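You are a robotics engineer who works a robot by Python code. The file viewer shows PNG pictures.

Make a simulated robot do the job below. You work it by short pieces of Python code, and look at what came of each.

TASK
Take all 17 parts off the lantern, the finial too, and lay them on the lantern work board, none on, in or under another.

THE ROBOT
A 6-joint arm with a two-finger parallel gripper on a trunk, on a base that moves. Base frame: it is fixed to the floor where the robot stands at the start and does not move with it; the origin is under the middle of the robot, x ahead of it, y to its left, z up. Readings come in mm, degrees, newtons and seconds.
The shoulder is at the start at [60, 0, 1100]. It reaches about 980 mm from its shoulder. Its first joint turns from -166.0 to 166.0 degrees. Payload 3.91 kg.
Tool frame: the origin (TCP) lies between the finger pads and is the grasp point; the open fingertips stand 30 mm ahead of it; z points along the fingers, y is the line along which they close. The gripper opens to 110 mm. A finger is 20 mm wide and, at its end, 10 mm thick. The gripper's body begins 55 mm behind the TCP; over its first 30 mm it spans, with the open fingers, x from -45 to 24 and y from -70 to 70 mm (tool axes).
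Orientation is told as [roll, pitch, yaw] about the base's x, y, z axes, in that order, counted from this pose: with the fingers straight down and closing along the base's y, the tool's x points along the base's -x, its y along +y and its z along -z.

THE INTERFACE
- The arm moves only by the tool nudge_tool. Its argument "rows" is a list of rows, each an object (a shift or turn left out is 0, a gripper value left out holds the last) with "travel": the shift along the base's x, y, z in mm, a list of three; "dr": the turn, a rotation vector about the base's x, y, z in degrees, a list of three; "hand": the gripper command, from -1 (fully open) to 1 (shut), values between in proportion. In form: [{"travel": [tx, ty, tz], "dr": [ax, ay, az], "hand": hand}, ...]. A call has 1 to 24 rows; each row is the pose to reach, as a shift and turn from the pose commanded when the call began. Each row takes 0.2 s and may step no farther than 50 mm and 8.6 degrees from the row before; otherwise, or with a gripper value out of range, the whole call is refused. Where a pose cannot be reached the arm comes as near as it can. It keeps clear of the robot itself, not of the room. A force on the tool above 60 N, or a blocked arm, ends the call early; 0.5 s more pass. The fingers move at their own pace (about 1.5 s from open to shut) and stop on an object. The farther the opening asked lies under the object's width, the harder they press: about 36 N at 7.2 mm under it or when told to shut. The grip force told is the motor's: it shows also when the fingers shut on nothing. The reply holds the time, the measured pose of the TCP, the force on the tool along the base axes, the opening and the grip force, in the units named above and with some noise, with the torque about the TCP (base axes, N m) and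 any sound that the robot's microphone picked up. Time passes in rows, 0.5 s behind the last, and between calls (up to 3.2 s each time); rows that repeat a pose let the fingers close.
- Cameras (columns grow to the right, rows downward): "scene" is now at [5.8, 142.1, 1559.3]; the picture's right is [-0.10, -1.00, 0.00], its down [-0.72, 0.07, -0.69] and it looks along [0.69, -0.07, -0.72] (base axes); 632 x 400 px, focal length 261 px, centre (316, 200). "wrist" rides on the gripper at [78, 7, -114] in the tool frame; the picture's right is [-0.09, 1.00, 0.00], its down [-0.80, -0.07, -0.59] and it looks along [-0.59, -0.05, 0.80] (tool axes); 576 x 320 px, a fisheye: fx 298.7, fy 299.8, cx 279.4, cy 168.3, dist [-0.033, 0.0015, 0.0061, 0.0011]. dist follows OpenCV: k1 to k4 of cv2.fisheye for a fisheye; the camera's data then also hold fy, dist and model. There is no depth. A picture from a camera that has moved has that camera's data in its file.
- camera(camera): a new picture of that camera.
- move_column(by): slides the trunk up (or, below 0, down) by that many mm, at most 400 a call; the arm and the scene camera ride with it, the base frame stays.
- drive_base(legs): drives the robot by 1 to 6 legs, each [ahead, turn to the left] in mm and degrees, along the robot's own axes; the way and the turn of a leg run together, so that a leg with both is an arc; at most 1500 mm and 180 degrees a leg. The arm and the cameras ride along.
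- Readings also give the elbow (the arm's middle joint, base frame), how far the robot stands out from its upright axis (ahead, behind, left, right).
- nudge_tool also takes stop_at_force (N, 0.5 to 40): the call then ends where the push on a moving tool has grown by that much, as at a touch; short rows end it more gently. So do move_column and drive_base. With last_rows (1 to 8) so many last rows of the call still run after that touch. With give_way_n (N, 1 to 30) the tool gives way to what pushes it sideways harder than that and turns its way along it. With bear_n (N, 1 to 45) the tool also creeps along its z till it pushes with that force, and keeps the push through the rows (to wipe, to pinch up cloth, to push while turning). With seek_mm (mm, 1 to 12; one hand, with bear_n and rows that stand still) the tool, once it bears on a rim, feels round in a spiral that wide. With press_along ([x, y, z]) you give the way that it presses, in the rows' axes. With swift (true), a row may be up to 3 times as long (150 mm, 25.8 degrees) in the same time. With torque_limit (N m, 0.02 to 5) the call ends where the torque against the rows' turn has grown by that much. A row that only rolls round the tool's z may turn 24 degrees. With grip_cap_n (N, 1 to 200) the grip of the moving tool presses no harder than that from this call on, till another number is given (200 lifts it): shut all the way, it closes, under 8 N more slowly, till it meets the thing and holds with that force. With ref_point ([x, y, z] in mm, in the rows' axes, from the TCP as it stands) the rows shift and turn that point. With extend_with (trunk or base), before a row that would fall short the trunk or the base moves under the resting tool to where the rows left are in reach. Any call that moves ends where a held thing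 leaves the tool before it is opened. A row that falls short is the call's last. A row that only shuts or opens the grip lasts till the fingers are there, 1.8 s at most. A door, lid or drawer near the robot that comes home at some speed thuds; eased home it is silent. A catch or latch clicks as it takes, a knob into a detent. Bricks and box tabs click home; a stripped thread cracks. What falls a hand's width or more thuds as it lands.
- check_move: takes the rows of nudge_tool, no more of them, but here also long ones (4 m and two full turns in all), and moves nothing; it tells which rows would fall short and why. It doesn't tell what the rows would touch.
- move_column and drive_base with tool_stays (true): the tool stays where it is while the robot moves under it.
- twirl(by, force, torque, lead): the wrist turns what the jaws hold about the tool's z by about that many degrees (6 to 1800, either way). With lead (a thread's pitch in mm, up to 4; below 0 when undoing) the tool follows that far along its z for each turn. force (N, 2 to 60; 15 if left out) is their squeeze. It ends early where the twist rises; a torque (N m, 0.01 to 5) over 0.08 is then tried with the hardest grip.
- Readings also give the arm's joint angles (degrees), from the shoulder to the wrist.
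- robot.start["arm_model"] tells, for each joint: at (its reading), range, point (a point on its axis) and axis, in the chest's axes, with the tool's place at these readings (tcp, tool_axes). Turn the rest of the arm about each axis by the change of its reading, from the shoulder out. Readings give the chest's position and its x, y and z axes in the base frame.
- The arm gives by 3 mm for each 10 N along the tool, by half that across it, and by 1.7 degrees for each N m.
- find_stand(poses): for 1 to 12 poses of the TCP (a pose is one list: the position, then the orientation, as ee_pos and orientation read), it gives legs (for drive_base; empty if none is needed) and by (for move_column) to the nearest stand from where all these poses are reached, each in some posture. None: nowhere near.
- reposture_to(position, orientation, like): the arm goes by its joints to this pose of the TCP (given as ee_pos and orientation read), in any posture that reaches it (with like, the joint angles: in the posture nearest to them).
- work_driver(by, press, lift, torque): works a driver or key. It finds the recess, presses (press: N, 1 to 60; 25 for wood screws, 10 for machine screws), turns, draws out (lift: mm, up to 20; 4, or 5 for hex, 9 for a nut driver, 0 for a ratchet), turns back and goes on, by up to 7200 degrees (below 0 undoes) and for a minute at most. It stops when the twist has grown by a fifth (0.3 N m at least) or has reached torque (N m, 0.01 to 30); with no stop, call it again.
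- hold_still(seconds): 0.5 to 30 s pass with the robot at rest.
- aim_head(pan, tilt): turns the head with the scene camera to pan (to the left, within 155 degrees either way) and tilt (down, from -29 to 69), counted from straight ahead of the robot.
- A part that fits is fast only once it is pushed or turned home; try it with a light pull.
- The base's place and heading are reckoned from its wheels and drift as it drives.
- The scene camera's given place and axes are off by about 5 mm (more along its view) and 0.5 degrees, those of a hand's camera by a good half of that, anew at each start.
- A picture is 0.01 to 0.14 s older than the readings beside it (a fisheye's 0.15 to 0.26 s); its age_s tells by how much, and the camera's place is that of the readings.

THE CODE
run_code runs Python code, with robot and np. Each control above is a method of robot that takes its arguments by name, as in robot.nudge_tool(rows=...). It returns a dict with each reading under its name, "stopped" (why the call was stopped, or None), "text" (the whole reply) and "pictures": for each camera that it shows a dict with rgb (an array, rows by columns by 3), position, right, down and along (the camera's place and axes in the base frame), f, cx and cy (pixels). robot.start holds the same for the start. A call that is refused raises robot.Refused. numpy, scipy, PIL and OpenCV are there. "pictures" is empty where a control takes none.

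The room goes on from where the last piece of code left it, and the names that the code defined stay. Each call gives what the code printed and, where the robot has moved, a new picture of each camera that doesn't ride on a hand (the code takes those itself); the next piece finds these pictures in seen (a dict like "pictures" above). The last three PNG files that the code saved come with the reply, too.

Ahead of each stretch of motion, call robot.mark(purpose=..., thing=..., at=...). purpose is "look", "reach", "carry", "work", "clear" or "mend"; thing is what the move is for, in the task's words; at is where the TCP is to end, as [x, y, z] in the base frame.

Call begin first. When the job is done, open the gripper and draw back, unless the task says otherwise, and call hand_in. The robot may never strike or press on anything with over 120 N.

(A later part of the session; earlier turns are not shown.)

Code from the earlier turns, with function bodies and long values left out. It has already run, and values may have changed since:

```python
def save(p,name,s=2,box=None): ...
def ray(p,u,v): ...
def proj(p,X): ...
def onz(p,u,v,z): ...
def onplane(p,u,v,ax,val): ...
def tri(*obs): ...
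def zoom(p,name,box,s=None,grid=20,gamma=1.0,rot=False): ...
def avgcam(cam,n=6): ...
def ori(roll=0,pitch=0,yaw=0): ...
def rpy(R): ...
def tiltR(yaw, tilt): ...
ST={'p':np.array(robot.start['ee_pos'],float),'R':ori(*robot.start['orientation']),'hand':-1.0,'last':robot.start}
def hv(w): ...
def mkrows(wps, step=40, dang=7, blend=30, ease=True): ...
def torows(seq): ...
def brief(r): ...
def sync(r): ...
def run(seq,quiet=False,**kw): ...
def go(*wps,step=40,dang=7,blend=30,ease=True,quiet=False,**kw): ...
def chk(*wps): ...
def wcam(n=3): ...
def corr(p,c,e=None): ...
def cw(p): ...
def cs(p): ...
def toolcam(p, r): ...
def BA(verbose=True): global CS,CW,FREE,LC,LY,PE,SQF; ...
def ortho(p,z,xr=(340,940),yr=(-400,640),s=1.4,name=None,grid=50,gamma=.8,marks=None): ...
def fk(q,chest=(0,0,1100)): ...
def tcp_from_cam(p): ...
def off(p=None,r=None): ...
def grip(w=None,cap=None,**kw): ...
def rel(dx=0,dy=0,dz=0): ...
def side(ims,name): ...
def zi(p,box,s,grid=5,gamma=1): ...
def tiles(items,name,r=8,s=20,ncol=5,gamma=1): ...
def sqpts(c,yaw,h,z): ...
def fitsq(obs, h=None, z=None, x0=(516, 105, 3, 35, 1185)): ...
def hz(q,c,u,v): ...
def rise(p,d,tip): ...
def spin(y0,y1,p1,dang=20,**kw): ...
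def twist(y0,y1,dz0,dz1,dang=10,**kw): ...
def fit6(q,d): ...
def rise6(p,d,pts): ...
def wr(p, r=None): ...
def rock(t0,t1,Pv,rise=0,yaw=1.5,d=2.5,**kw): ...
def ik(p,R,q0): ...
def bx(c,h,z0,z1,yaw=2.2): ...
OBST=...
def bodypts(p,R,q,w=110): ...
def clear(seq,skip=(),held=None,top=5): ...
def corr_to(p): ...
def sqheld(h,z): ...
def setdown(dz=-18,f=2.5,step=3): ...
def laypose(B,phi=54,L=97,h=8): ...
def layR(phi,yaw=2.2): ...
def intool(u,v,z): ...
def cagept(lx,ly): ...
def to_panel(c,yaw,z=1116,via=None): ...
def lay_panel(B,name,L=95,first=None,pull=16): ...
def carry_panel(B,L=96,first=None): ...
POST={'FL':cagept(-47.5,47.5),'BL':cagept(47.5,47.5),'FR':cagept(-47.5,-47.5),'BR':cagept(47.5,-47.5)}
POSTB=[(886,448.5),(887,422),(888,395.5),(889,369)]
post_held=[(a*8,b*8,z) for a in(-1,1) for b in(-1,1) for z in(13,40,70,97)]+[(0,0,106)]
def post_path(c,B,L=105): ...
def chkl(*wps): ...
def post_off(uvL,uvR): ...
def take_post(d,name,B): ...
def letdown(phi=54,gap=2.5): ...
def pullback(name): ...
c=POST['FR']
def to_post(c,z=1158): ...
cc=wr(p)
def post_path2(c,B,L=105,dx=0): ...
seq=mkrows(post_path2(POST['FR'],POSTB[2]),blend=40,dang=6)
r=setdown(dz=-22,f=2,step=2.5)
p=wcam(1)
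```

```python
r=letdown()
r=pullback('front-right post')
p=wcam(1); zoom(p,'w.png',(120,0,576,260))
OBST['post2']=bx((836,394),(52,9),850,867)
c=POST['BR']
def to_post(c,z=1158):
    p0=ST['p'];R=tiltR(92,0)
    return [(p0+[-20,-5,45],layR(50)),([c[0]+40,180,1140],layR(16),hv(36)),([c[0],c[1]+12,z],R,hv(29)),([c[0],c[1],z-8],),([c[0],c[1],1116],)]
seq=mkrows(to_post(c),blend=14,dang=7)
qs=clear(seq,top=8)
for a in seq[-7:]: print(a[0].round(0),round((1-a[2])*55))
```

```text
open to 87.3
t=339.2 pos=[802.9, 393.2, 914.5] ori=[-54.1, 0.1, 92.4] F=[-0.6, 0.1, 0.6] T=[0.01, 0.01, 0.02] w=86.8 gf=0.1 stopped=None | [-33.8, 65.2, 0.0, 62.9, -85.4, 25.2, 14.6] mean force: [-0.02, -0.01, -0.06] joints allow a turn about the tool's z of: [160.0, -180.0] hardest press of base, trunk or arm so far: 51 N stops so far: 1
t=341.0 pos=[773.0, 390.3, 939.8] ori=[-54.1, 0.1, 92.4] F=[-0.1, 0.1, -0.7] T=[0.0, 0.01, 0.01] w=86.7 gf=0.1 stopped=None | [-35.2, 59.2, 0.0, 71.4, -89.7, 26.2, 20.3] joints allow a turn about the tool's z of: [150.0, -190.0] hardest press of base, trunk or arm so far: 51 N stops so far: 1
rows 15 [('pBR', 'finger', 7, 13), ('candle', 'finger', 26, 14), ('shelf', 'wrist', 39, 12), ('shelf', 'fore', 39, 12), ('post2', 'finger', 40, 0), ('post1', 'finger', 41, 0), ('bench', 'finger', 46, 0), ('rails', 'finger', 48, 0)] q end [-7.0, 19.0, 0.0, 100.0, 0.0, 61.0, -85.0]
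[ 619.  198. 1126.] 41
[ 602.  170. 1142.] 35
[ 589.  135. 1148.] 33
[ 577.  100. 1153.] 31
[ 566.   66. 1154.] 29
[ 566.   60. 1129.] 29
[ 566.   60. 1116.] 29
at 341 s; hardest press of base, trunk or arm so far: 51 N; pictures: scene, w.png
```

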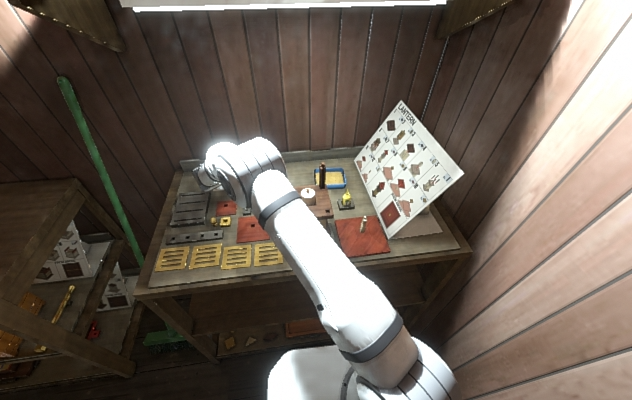

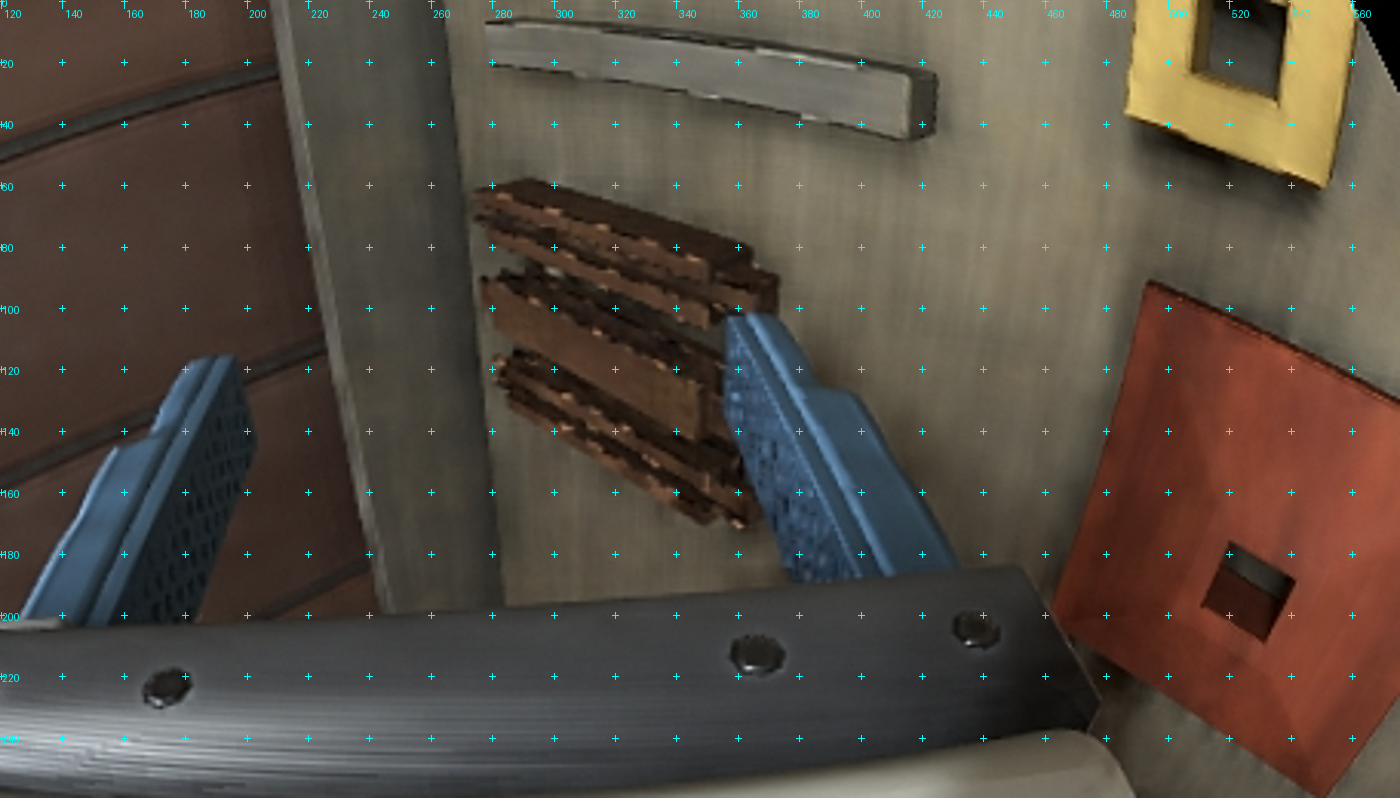

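```python
cc=wr(p)
for uv,z in [((274,62),866),((275,74),866),((350,86),866),((349,106),866),((362,79),850),((291,58),850),((278,20),858),((415,45),858),((415,24),858),((424,24),850),((424,43),850),((277,91),866),((346,124),866)]: print(uv,onz(cc,*uv,z).round(1))
robot.mark(purpose='reach',thing='back-right post',at=[c[0],c[1],1116])
r=run(seq)
p=wcam(1); zoom(p,'w.png',(200,60,360,200),gamma=.7)
```

```text
(274, 62) [879.9 388.  866. ]
(275, 74) [879.8 399.  866. ]
(350, 86) [795.4 383.7 866. ]
(349, 106) [795.3 398.1 866. ]
(362, 79) [798.6 383.7 850. ]
(291, 58) [877.2 387.5 850. ]
(278, 20) [881.2 352.6 858. ]
(415, 45) [756.4 347.6 858. ]
(415, 24) [757.5 336.  858. ]
(424, 24) [756.2 336.1 850. ]
(424, 43) [755.  346.9 850. ]
(277, 91) [878.7 414.7 866. ]
(346, 124) [797.1 412.6 866. ]
t=344.5 pos=[565.2, 56.8, 1115.4] ori=[0.3, 0.0, 92.3] F=[0.3, 0.4, -0.2] T=[-0.02, 0.0, 0.01] w=32.1 gf=0.0 stopped=None | [-6.5, 19.2, 0.0, 99.4, 0.0, 61.6, -85.7] joints allow a turn about the tool's z of: [250.0, -80.0] hardest press of base, trunk or arm so far: 51 N stops so far: 1
at 344 s; hardest press of base, trunk or arm so far: 51 N; pictures: scene, w.png
```

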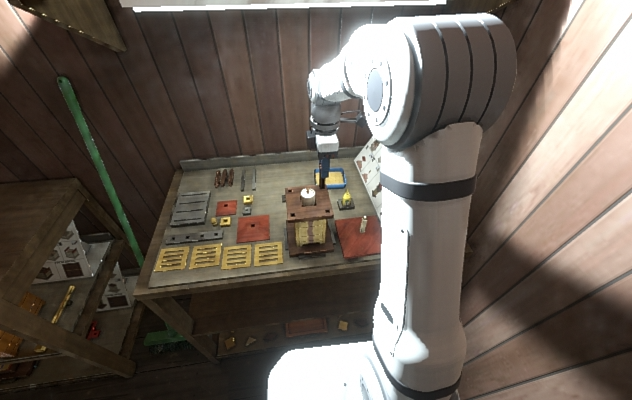

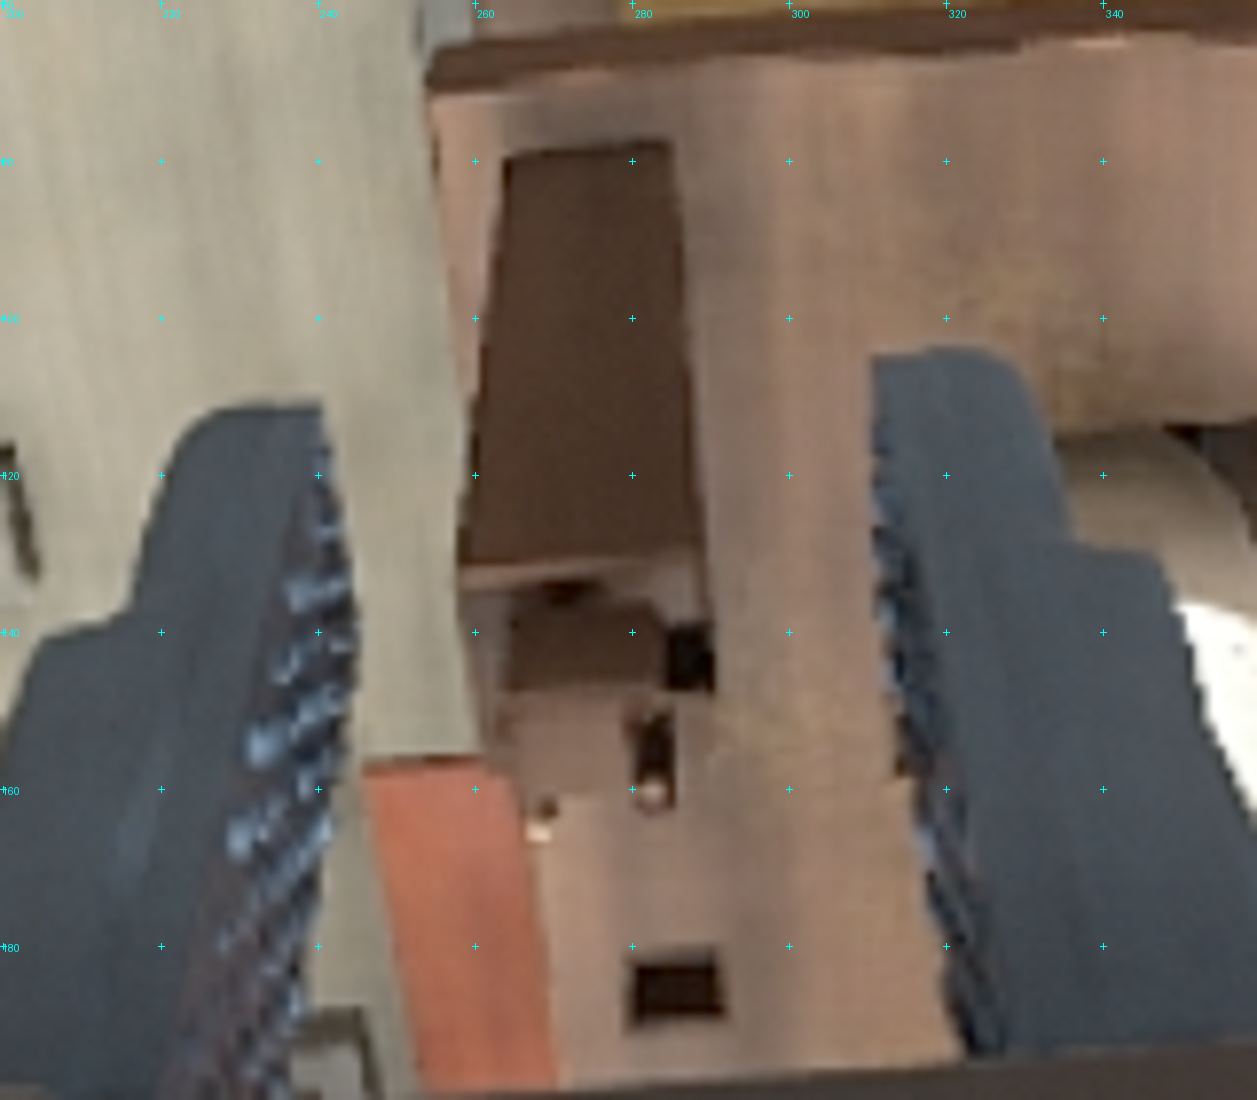

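```python
POSTB[3]=(889,370)
take_post(post_off((258,131.5),(289.5,129)),'back-right post',POSTB[3])
OBST.pop('pBR',None)
p=wcam(1); zoom(p,'w.png',(120,0,440,200),gamma=.7)
def post_path3(c,B,L=105):
    p,R=laypose(B,L=L,h=14)
    return [([c[0]+2,c[1]+4,1150],),([c[0]+20,140,1148],layR(10)),([675,265,1065],layR(37)),(p+[-10,0,50],R),(p,R)]
seq=mkrows(post_path3(POST['BR'],POSTB[3]),blend=40,dang=6)
qs=clear(seq,held=post_held,top=10)
```

```text
offset [-1.7 -1.   0. ]
t=346.5 pos=[567.0, 59.5, 1117.3] ori=[0.3, 0.0, 92.3] F=[-1.0, -0.6, 0.6] T=[0.0, -0.01, 0.01] w=15.6 gf=13.9 stopped=None | [-6.7, 19.2, 0.0, 99.3, 0.0, 61.7, -85.5] mean force: [0.29, 0.11, 0.31] joints allow a turn about the tool's z of: [250.0, -80.0] hardest press of base, trunk or arm so far: 51 N stops so far: 1
t=347.9 pos=[566.7, 60.4, 1137.5] ori=[0.4, 0.0, 92.3] F=[-0.6, -0.3, 0.2] T=[0.01, -0.02, 0.02] w=15.6 gf=12.8 stopped=None | [-6.7, 18.3, 0.0, 97.2, 0.1, 64.9, -85.6] joints allow a turn about the tool's z of: [250.0, -80.0] hardest press of base, trunk or arm so far: 51 N stops so far: 1
rows 14 [('post2', 'held', 9, 13), ('rails', 'held', 10, 13), ('lip', 'held', 11, 13), ('bench', 'held', 14, 13), ('deck', 'held', 23, 0), ('candle', 'held', 28, 0), ('post2', 'finger', 35, 13), ('post1', 'held', 35, 13), ('ped', 'held', 35, 0), ('rails', 'finger', 42, 13)] q end [-32.0, 62.0, 0.0, 67.0, -89.0, 24.0, 17.0]
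at 348 s; hardest press of base, trunk or arm so far: 51 N; pictures: scene, w.png
```

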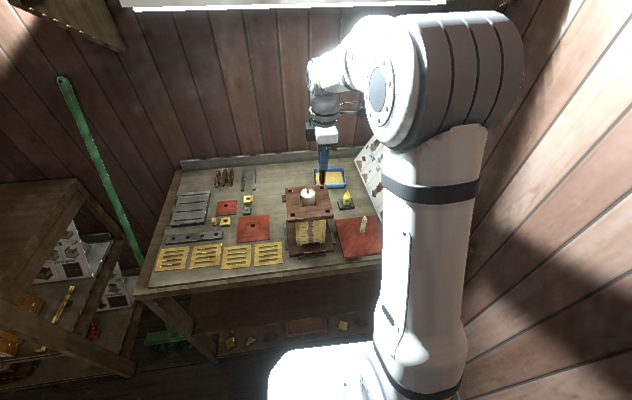

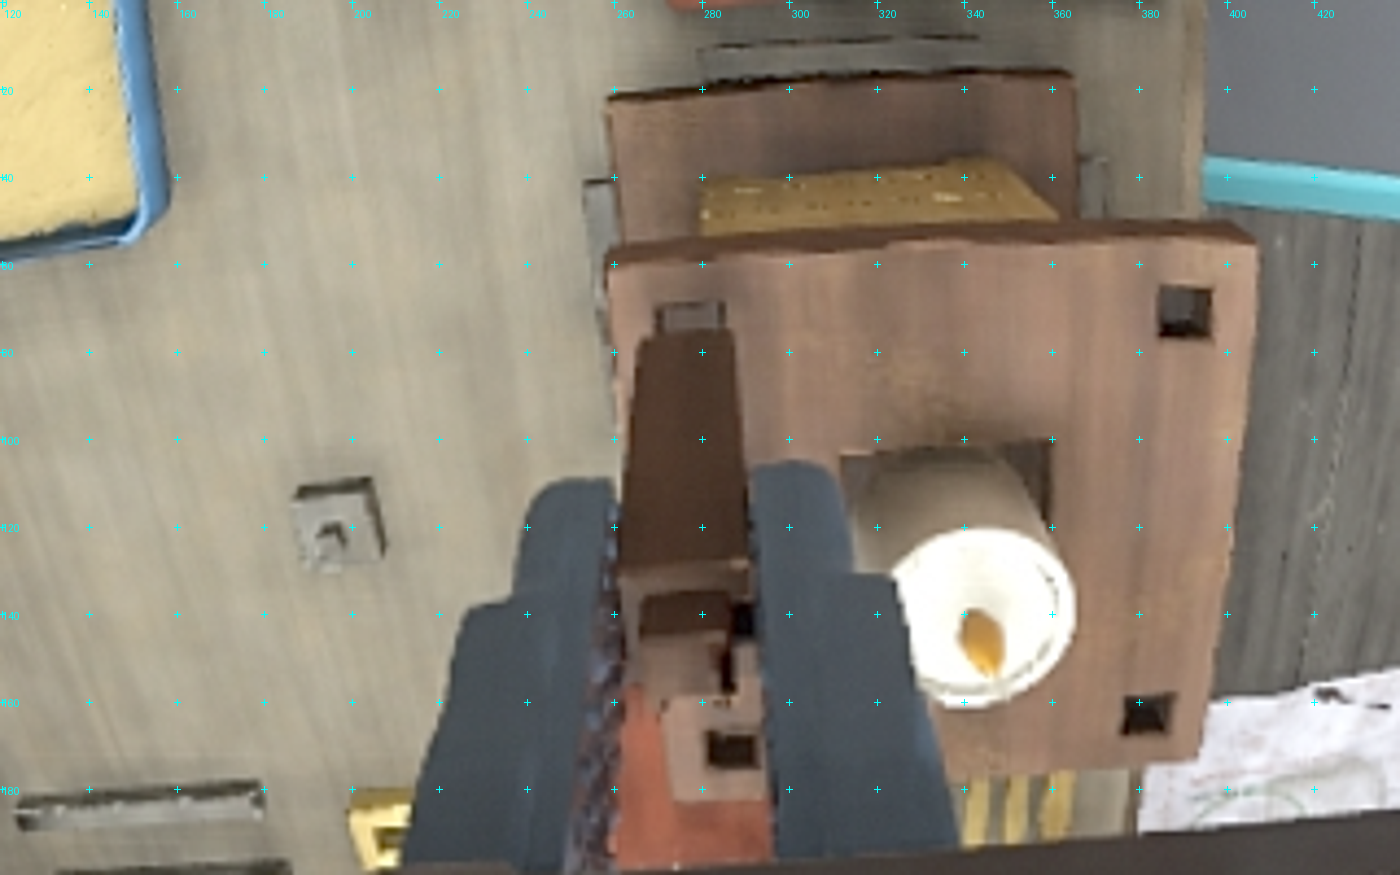

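```python
pC=p;cC=wr(p)
r=run(seq); assert not r['stopped']
r=setdown(dz=-22,f=2,step=2.5)
p=wcam(1); zoom(p,'w.png',(120,0,576,260))
cc=wr(p)
```

```text
t=351.2 pos=[804.2, 365.0, 927.0] ori=[-53.5, 0.2, 92.2] F=[-0.6, -0.6, -0.9] T=[-0.02, 0.0, 0.0] w=15.5 gf=13.4 stopped=None | [-31.8, 61.9, 0.0, 67.3, -87.1, 23.6, 15.5] joints allow a turn about the tool's z of: [150.0, -190.0] hardest press of base, trunk or arm so far: 51 N stops so far: 1
t=353.1 pos=[803.5, 365.1, 915.0] ori=[-53.5, 0.2, 92.2] F=[0.5, 0.4, 0.6] T=[0.01, -0.02, 0.02] w=15.5 gf=13.4 stopped=stopped in row 7: the force on the tool changed by as much as was asked; the commanded pose now lies on the row's line, as far along as the tool got | [-31.8, 63.2, 0.0, 66.8, -89.1, 23.6, 17.6] joints allow a turn about the tool's z of: [150.0, -190.0] hardest press of base, trunk or arm so far: 51 N stops so far: 1 stopped in row 7: the force on the tool changed by as much as was asked; the commanded pose now lies on the row's line, as far along as the tool got
at 353 s; hardest press of base, trunk or arm so far: 51 N; pictures: scene, w.png
```

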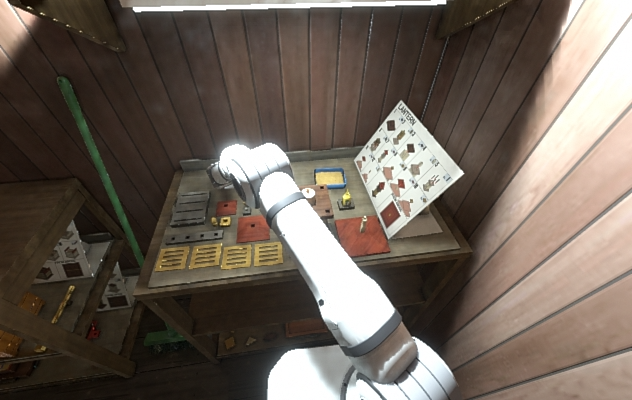

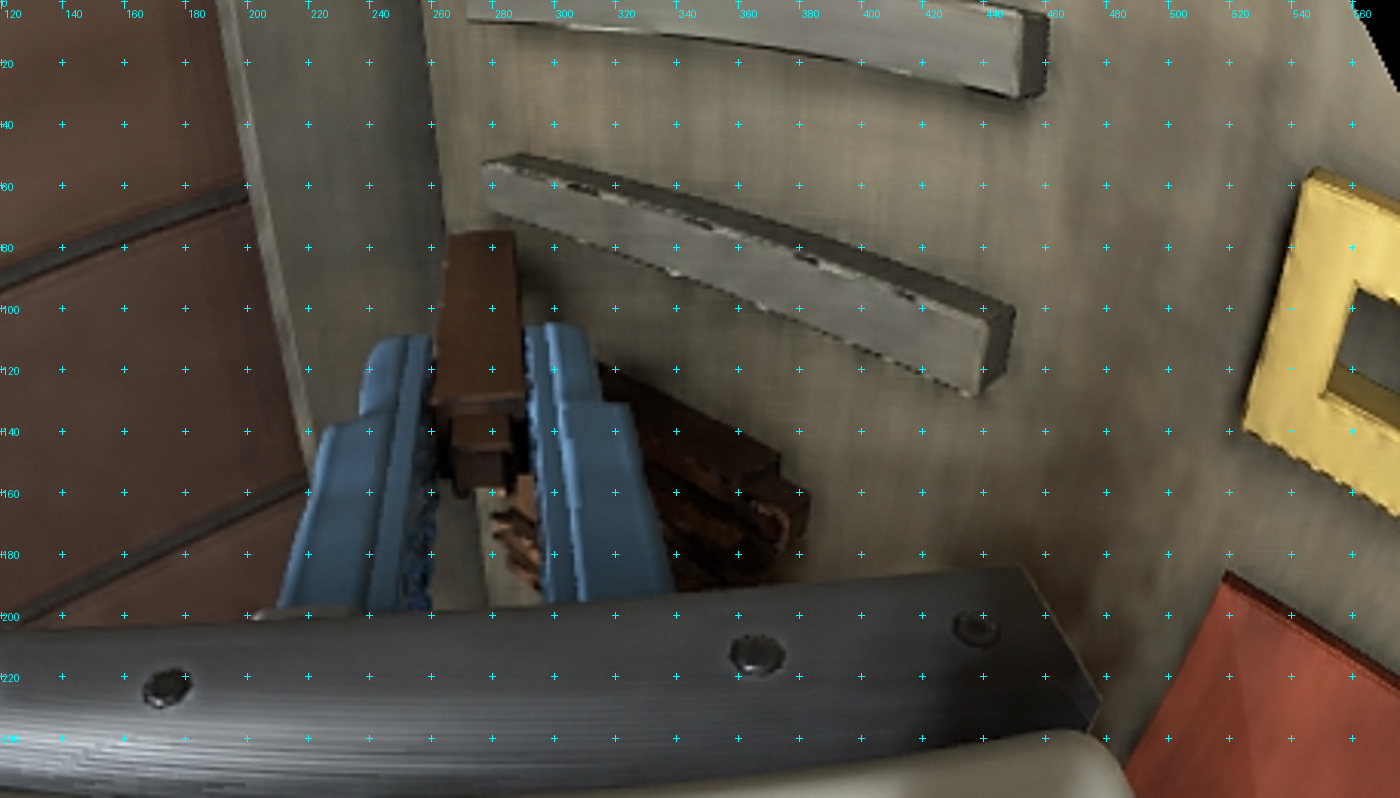

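```python
print([onz(cc,*uv,858).round(1) for uv in [(437,129),(380,104)]])
r=letdown()
r=pullback('back-right post')
p=wcam(1); zoom(p,'w.png',(120,0,576,260))
OBST['post3']=bx((838,368),(52,9),850,867)
zoom(pC,'c.png',(290,80,410,190),gamma=.7)
```

```text
[array([754.7, 350.9, 858. ]), array([789.2, 352.1, 858. ])]
open to 88.0
t=355.1 pos=[803.6, 365.6, 915.0] ori=[-53.5, 0.3, 92.2] F=[0.6, 0.4, -0.3] T=[-0.01, 0.03, 0.03] w=88.3 gf=0.0 stopped=None | [-31.9, 63.3, 0.0, 66.7, -88.8, 23.6, 17.3] mean force: [0.04, -0.12, 0.08] joints allow a turn about the tool's z of: [150.0, -190.0] hardest press of base, trunk or arm so far: 51 N stops so far: 1
t=356.6 pos=[772.2, 365.0, 940.1] ori=[-53.5, 0.2, 92.2] F=[0.1, -0.3, 0.6] T=[0.01, 0.0, -0.02] w=88.3 gf=0.1 stopped=None | [-33.2, 57.2, 0.0, 75.3, -93.6, 24.7, 23.5] joints allow a turn about the tool's z of: [150.0, -190.0] hardest press of base, trunk or arm so far: 51 N stops so far: 1
at 357 s; hardest press of base, trunk or arm so far: 51 N; pictures: scene, w.png, c.png
```

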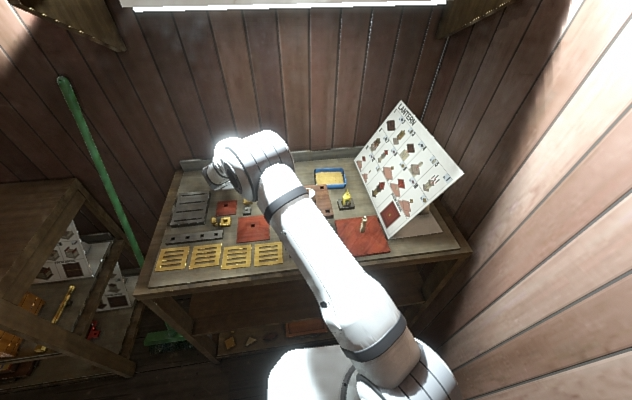

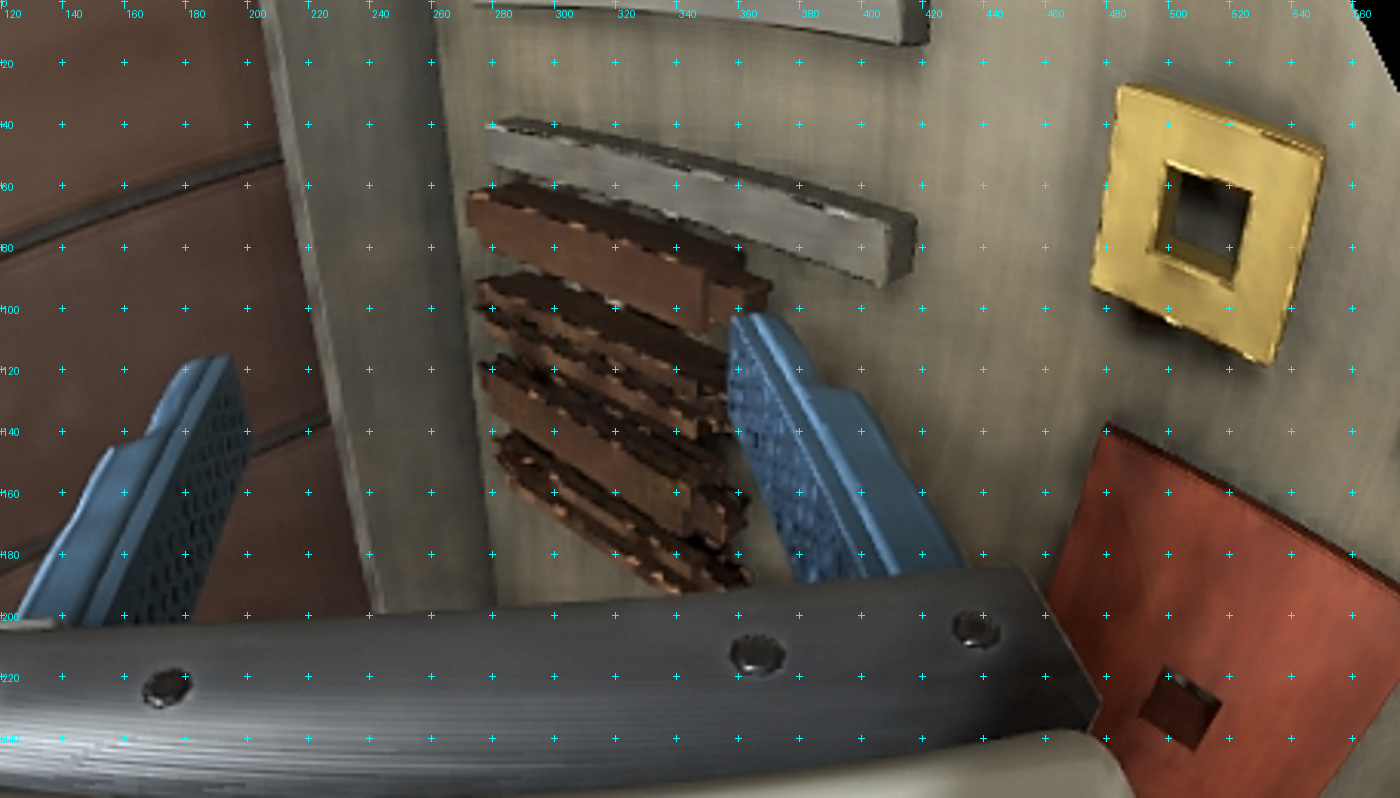

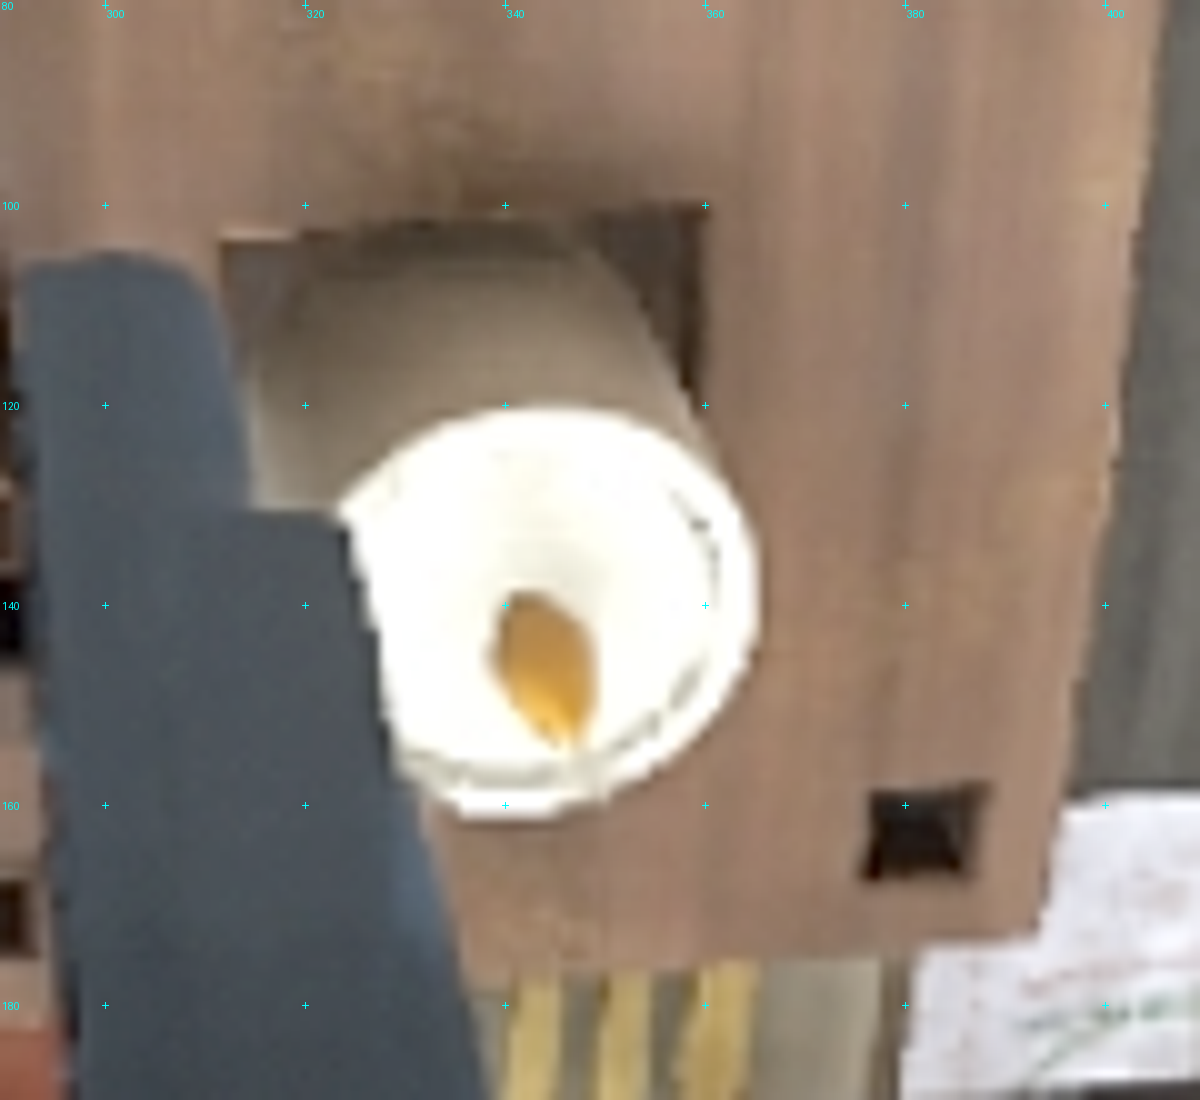

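```python
uv=[(345,120),(365.3,138),(338,161.3),(323.5,129.5),(355,156.3),(358,124.5),(331,122.8),(362.5,148)]
for z in (1048,1052,1056):
    P=np.array([onz(cC,*a,z)[:2] for a in uv])
    A=np.c_[2*P,np.ones(len(P))];b=(P**2).sum(1);s=np.linalg.lstsq(A,b,rcond=None)[0]
    print(z,s[:2].round(1),2*np.sqrt(s[2]+s[0]**2+s[1]**2))
for a in [(311.5,103.5),(360.3,99.7),(406.5,55),(258.5,60.5),(393.3,173.3)]: print(a,onz(cC,*a,1020.4).round(1))
c=np.array([517,105.8])
R92=tiltR(92,0)
wps=[(ST['p']+[-20,-5,45],layR(50)),([570,170,1105],layR(14),hv(62)),([c[0],c[1]+3,1108],R92,hv(56)),([c[0],c[1],1058],)]
seq=mkrows(wps,blend=20,dang=7)
qs=clear(seq,top=8)
for a in seq[-7:]: print(a[0].round(0),round((1-a[2])*55))
```

```text
1048 [516.4 110.3] 39.395473709768474
1052 [517.3 107.8] 38.62407129504159
1056 [518.2 105.3] 37.85266888030268
(311.5, 103.5) [ 538.8   88.3 1020.4]
(360.3, 99.7) [ 496.2   85.6 1020.4]
(406.5, 55) [ 457.4   43.4 1020.4]
(258.5, 60.5) [ 580.7   48.1 1020.4]
(393.3, 173.3) [ 451.7  167.9 1020.4]
rows 14 [('deck', 'finger', 5, 13), ('candle', 'finger', 6, 10), ('ped', 'finger', 16, 13), ('rails', 'finger', 37, 0), ('post3', 'finger', 41, 0), ('post2', 'finger', 42, 0), ('bench', 'finger', 46, 0), ('candle', 'body', 47, 13)] q end [-13.0, 18.0, 0.0, 111.0, 0.0, 51.0, -79.0]
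[ 607.  208. 1081.] 67
[ 583.  184. 1096.] 64
[ 560.  158. 1106.] 61
[ 535.  130. 1107.] 58
[ 518.  109. 1097.] 56
[ 517.  107. 1071.] 56
[ 517.  106. 1058.] 56
at 357 s; hardest press of base, trunk or arm so far: 51 N; pictures: none, as the robot has not moved
```

```python
c=np.array([517.5,106.3])
wps=[(ST['p']+[-20,-5,45],layR(50)),([570,170,1110],layR(14),hv(60)),([c[0],c[1],1114],R92,hv(56)),([c[0],c[1],1058],)]
seq=mkrows(wps,blend=20,dang=7)
qs=clear(seq,top=5)
robot.mark(purpose='reach',thing='candle',at=[c[0],c[1],1058])
r=run(seq)
p=wcam(1); zoom(p,'w.png',(130,20,430,220),gamma=.8)
```

```text
rows 14 [('deck', 'finger', 5, 13), ('candle', 'finger', 8, 11), ('ped', 'finger', 16, 13), ('rails', 'finger', 37, 0), ('post3', 'finger', 42, 0)] q end [-13.0, 18.0, 0.0, 111.0, 0.0, 51.0, -79.0]
t=359.9 pos=[517.9, 106.4, 1058.6] ori=[-0.2, 0.0, 92.2] F=[-0.2, -0.5, 0.1] T=[-0.04, 0.02, 0.01] w=56.7 gf=0.2 stopped=None | [-13.1, 17.8, 0.0, 111.5, 0.0, 50.4, -79.1] joints allow a turn about the tool's z of: [250.0, -90.0] hardest press of base, trunk or arm so far: 51 N stops so far: 1
at 360 s; hardest press of base, trunk or arm so far: 51 N; pictures: scene, w.png
```

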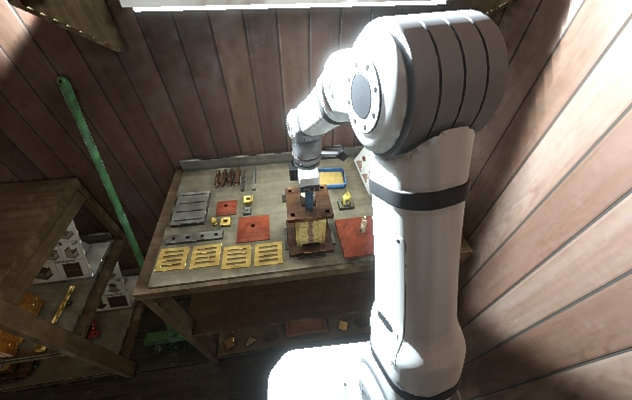

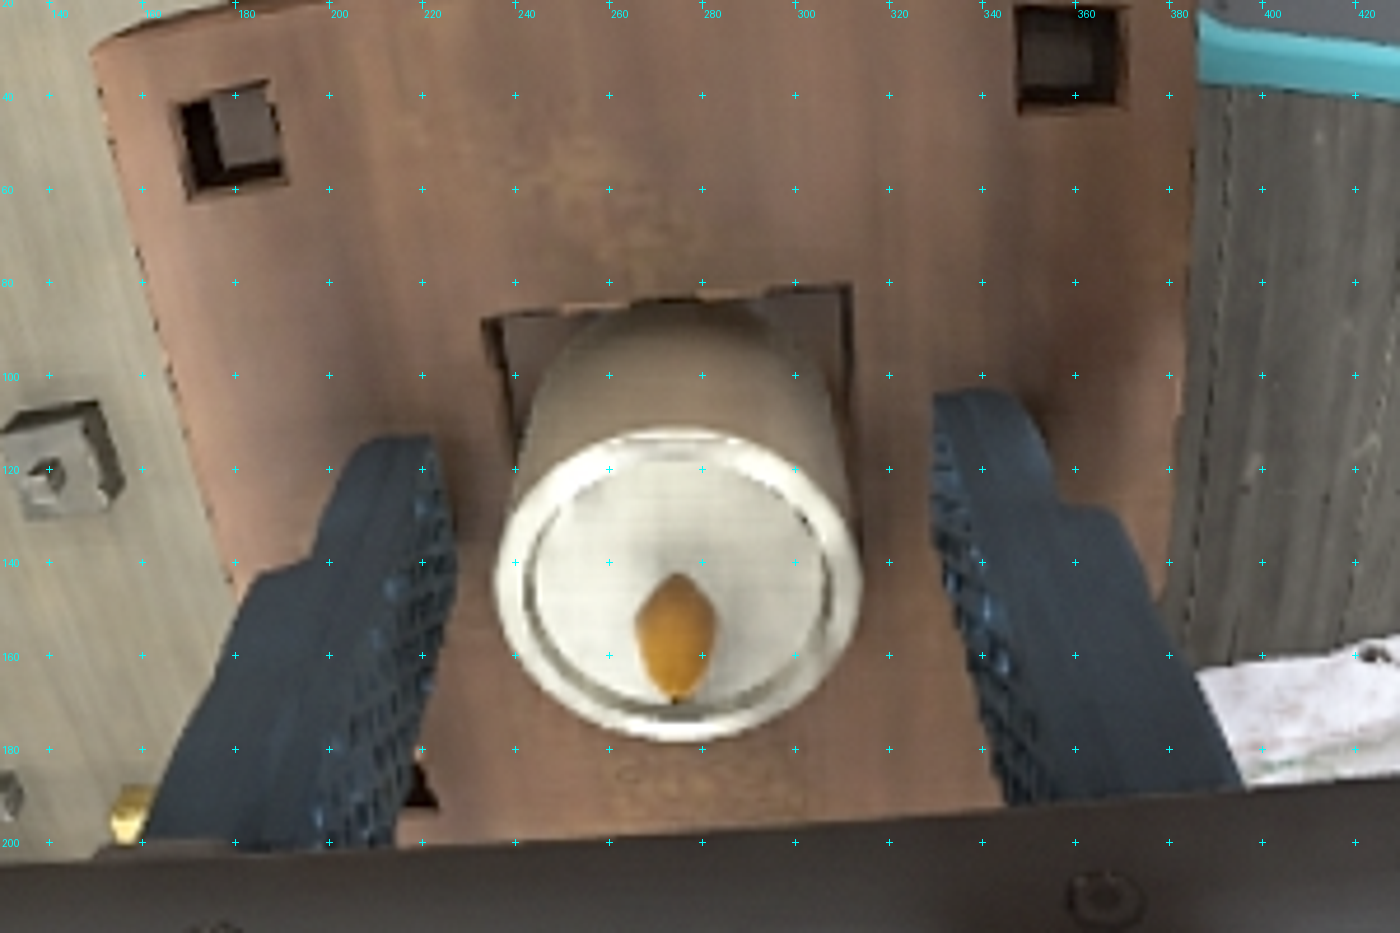

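```python
uv=[(235.7,145),(314.3,144),(276,111),(274,178.5),(247,121.5),(304,121),(246,168),(303,167.5)]
for z in (2,4.5,7):
    P=np.array([intool(*a,z)[:2] for a in uv])
    A=np.c_[2*P,np.ones(len(P))];b=(P**2).sum(1);s=np.linalg.lstsq(A,b,rcond=None)[0]
    print(z,s[:2].round(1),2*np.sqrt(s[2]+s[0]**2+s[1]**2))
pD=p;cD=wr(p)
for a in [(232.5,87.5),(312,80.2),(149,30),(166.5,42),(187,36.3),(191,58.5),(170,62.5),(346.5,20.3),(371.5,20),(371.3,43),(347.5,44)]: print(a,onz(cD,*a,1020.4).round(1),intool(*a,38.2).round(1))
print([onz(cD,237,87,z).round(1) for z in (1020,1015,1012,1010)])
```

```text
2 [ 3.  -0.6] 36.74926359860832
4.5 [ 1.4 -0.8] 37.5363534653398
7 [-0.2 -1. ] 38.323443332071264
(232.5, 87.5) [ 541.5   86.5 1020.4] [ 20.8 -22.7  38.2]
(312, 80.2) [ 498.1   84.6 1020.4] [21.  20.8 38.2]
(149, 30) [ 583.9   47.2 1020.4] [ 61.7 -63.4  38.2]
(166.5, 42) [ 574.8   55.8 1020.4] [ 52.7 -54.7  38.2]
(187, 36.3) [ 562.6   54.5 1020.4] [ 53.6 -42.5  38.2]
(191, 58.5) [ 562.3   67.3 1020.4] [ 40.8 -42.7  38.2]
(170, 62.5) [ 574.9   67.8 1020.4] [ 40.8 -55.2  38.2]
(346.5, 20.3) [ 479.9   51.3 1020.4] [53.6 40.3 38.2]
(371.5, 20) [ 466.5   50.5 1020.4] [53.8 53.7 38.2]
(371.3, 43) [ 466.1   63.3 1020.4] [41.1 53.6 38.2]
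(347.5, 44) [ 479.2   64.2 1020.4] [40.6 40.5 38.2]
[array([ 539.1,   86.6, 1020. ]), array([ 539.9,   88.4, 1015. ]), array([ 540.5,   89.6, 1012. ]), array([ 540.8,   90.3, 1010. ])]
at 360 s; hardest press of base, trunk or arm so far: 51 N; pictures: none, as the robot has not moved
```

```python
r=grip(cap=14); assert 33<r['grip_width']<41
CAND=np.array([668,240.])
robot.mark(purpose='carry',thing='candle',at=[668,240,895])
r=go((rel(dz=22),),step=5,ease=False,stop_at_force=3)
p=wcam(1); zoom(p,'w.png',(130,20,430,220),gamma=.8)
OBST.pop('candle',None)
cand_held=[np.array([19*np.cos(a),19*np.sin(a),z]) for a in np.linspace(0,6.28,9)[:-1] for z in (10,46)]
seq=mkrows([(rel(dz=12),),([600,190,1085],),([CAND[0],CAND[1],1000],),([CAND[0],CAND[1],908],)],blend=40)
qs=clear(seq,held=cand_held,top=8)
```

```text
t=361.4 pos=[517.4, 106.5, 1058.8] ori=[-0.1, 0.0, 92.2] F=[0.5, 0.2, -0.1] T=[0.03, 0.03, 0.03] w=36.8 gf=11.9 stopped=None | [-13.2, 17.7, 0.0, 111.6, 0.0, 50.5, -79.0] mean force: [-0.04, 0.17, -0.09] joints allow a turn about the tool's z of: [250.0, -90.0] hardest press of base, trunk or arm so far: 51 N stops so far: 1
t=362.8 pos=[517.8, 105.5, 1080.1] ori=[-0.2, 0.0, 92.2] F=[0.4, 0.2, -0.3] T=[-0.03, -0.01, 0.0] w=36.8 gf=12.1 stopped=None | [-13.0, 16.2, 0.0, 110.0, 0.0, 53.5, -79.1] joints allow a turn about the tool's z of: [250.0, -90.0] hardest press of base, trunk or arm so far: 51 N stops so far: 1
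rows 10 [('bench', 'held', 12, 9), ('deck', 'held', 19, 2), ('bench', 'finger', 26, 9), ('roof2', 'held', 26, 9), ('ped', 'held', 31, 2), ('deck', 'finger', 33, 3), ('peg2', 'held', 33, 9), ('roof2', 'finger', 36, 9)] q end [-21.0, 52.0, 0.0, 76.0, 0.0, 52.0, -71.0]
at 363 s; hardest press of base, trunk or arm so far: 51 N; pictures: scene, w.png
```

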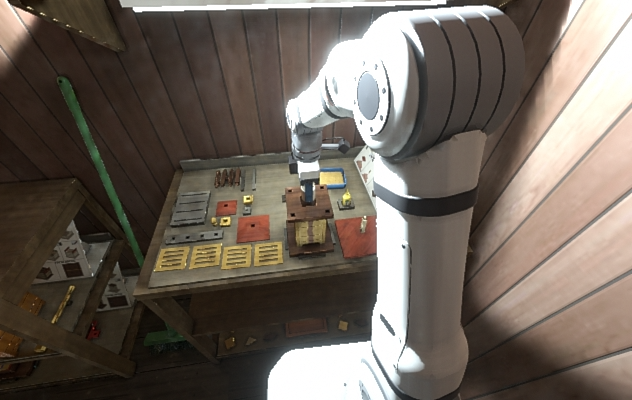

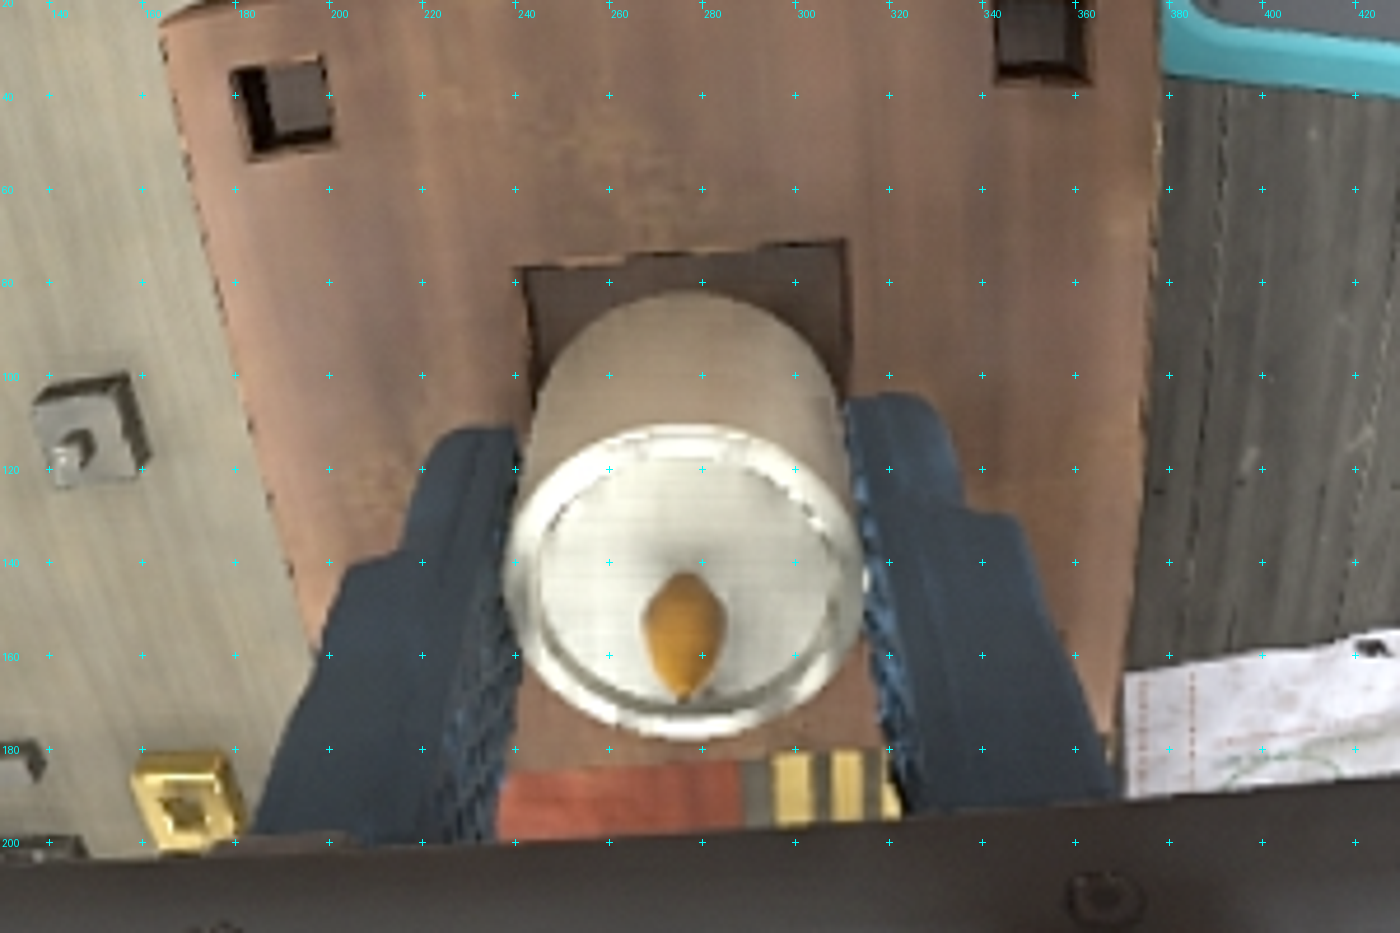

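```python
print([intool(279,82,z).round(1) for z in (38,41,44,47)])
r=run(seq); assert not r['stopped']
p=wcam(1); zoom(p,'w.png',(0,0,576,220),gamma=.8)
r=setdown(dz=-22,f=2.5,step=3)
```

```text
[array([21.4,  2.9, 38. ]), array([20.3,  2.8, 41. ]), array([19.2,  2.7, 44. ]), array([18.1,  2.6, 47. ])]
t=365.3 pos=[668.3, 240.0, 907.9] ori=[-0.1, 0.0, 92.2] F=[0.4, -0.5, 0.0] T=[0.02, -0.03, -0.01] w=36.8 gf=11.9 stopped=None | [-21.6, 52.4, 0.0, 76.0, -0.1, 51.3, -70.6] joints allow a turn about the tool's z of: [240.0, -100.0] hardest press of base, trunk or arm so far: 51 N stops so far: 1
t=367.3 pos=[669.4, 240.4, 893.7] ori=[-0.1, 0.0, 92.2] F=[0.7, -1.2, 1.5] T=[0.0, -0.01, 0.01] w=36.8 gf=12.0 stopped=stopped in row 8: the force on the tool changed by as much as was asked; the commanded pose now lies on the row's line, as far along as the tool got | [-21.6, 53.8, 0.0, 76.0, -0.1, 50.0, -70.6] joints allow a turn about the tool's z of: [240.0, -100.0] hardest press of base, trunk or arm so far: 51 N stops so far: 1 stopped in row 8: the force on the tool changed by as much as was asked; the commanded pose now lies on the row's line, as far along as the tool got
at 367 s; hardest press of base, trunk or arm so far: 51 N; pictures: scene, w.png
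```

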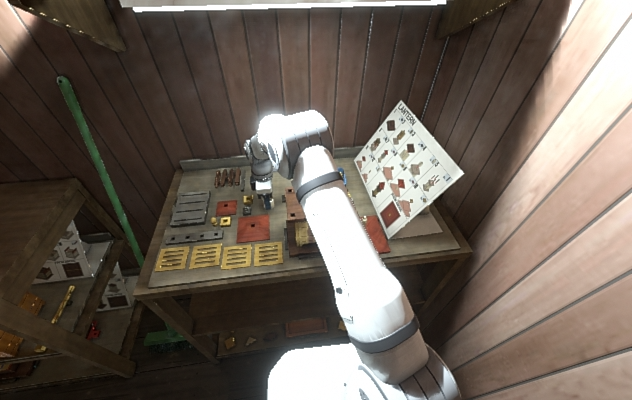

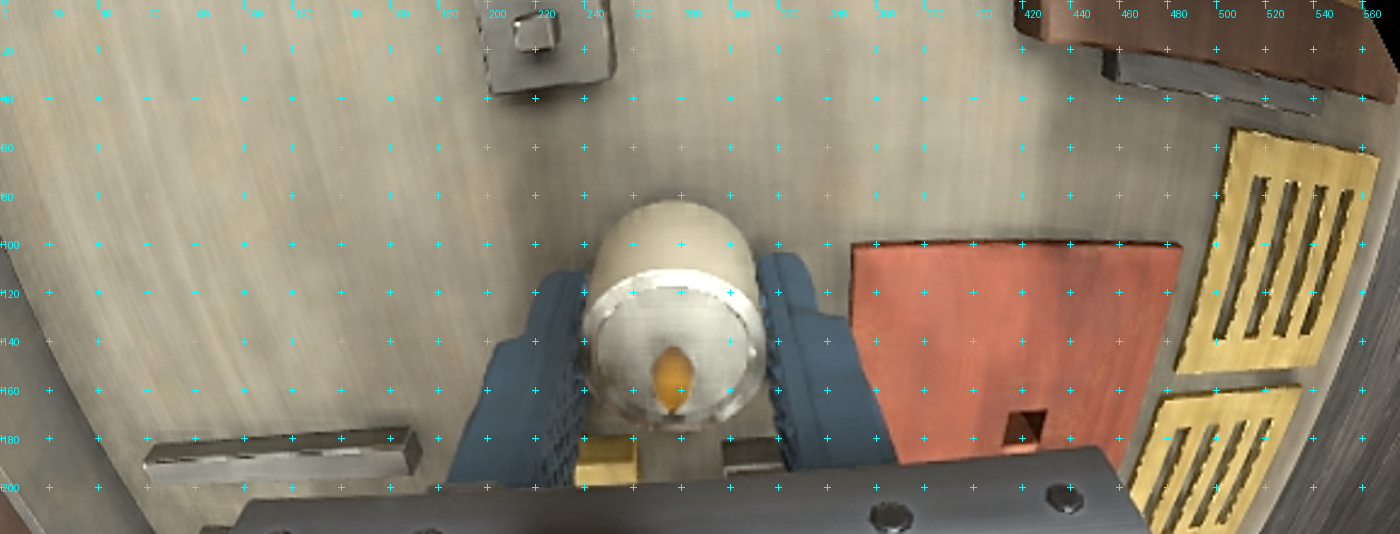

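```python
robot.mark(purpose='clear',thing='candle',at=[668,240,960])
r=robot.nudge_tool(rows=[{'hand':hv(56)}]);ST['hand']=hv(56);ST['last']=r;brief(r)
OBST['candle']=bx(CAND,19,850,903)
CD=np.array([517.6,106.2]); ex=np.array([np.cos(np.radians(2.2)),np.sin(np.radians(2.2))])
G=CD-ex*41.3
seq=mkrows([(rel(dz=70),),([630,200,1075],),([G[0]+10,G[1]+5,1082],),([G[0],G[1],1059],)],blend=30)
qs=clear(seq,top=6)
for a in seq: print(a[0].round(0))
```

```text
t=368.0 pos=[669.6, 240.5, 893.3] ori=[-0.1, 0.0, 92.2] F=[0.8, -0.3, -0.8] T=[-0.01, -0.03, -0.02] w=55.8 gf=0.0 stopped=None | [-21.6, 53.8, 0.0, 75.9, -0.1, 50.0, -70.6] mean force: [0.36, 0.32, 0.3] joints allow a turn about the tool's z of: [240.0, -100.0] hardest press of base, trunk or arm so far: 51 N stops so far: 1
rows 12 [('deck', 'finger', 6, 11), ('candle', 'finger', 8, 0), ('roof2', 'finger', 15, 0), ('ped', 'finger', 17, 11), ('bench', 'finger', 32, 0), ('peg2', 'finger', 43, 0)] q end [-14.0, 13.0, 0.0, 119.0, -0.0, 48.0, -78.0]
[669. 240. 914.]
[669. 240. 950.]
[662. 233. 985.]
[ 650.  221. 1017.]
[ 639.  209. 1050.]
[ 621.  195. 1072.]
[ 592.  176. 1077.]
[ 561.  156. 1078.]
[ 530.  137. 1080.]
[ 499.  117. 1081.]
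[ 481.  107. 1071.]
[ 476.  105. 1059.]
at 368 s; hardest press of base, trunk or arm so far: 51 N; pictures: scene
```

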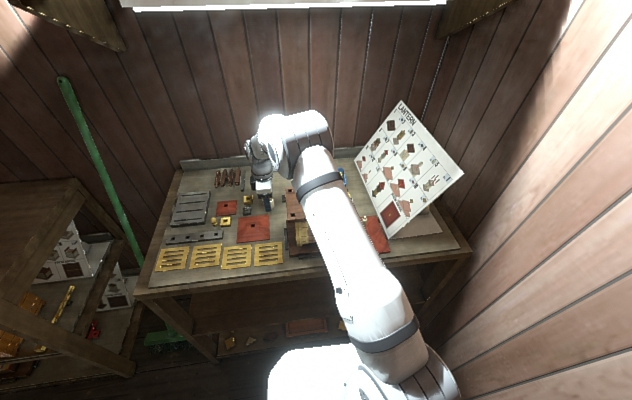

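```python
r=run(seq[:2],quiet=True) if False else None
robot.mark(purpose='reach',thing='deck',at=[G[0],G[1],1047])
r=run(seq)
p=wcam(1); zoom(p,'w.png',(60,0,400,220),gamma=.8)
s=avgcam('scene',4); zoom(s,'s.png',(200,140,400,280))
```

```text
t=370.9 pos=[475.0, 105.4, 1058.5] ori=[-0.2, 0.0, 92.2] F=[-0.5, 0.4, -0.1] T=[0.0, -0.02, 0.01] w=55.8 gf=0.0 stopped=None | [-14.2, 12.9, 0.0, 118.8, 0.0, 48.0, -78.0] joints allow a turn about the tool's z of: [250.0, -90.0] hardest press of base, trunk or arm so far: 51 N stops so far: 1
at 371 s; hardest press of base, trunk or arm so far: 51 N; pictures: scene, w.png, s.png
```

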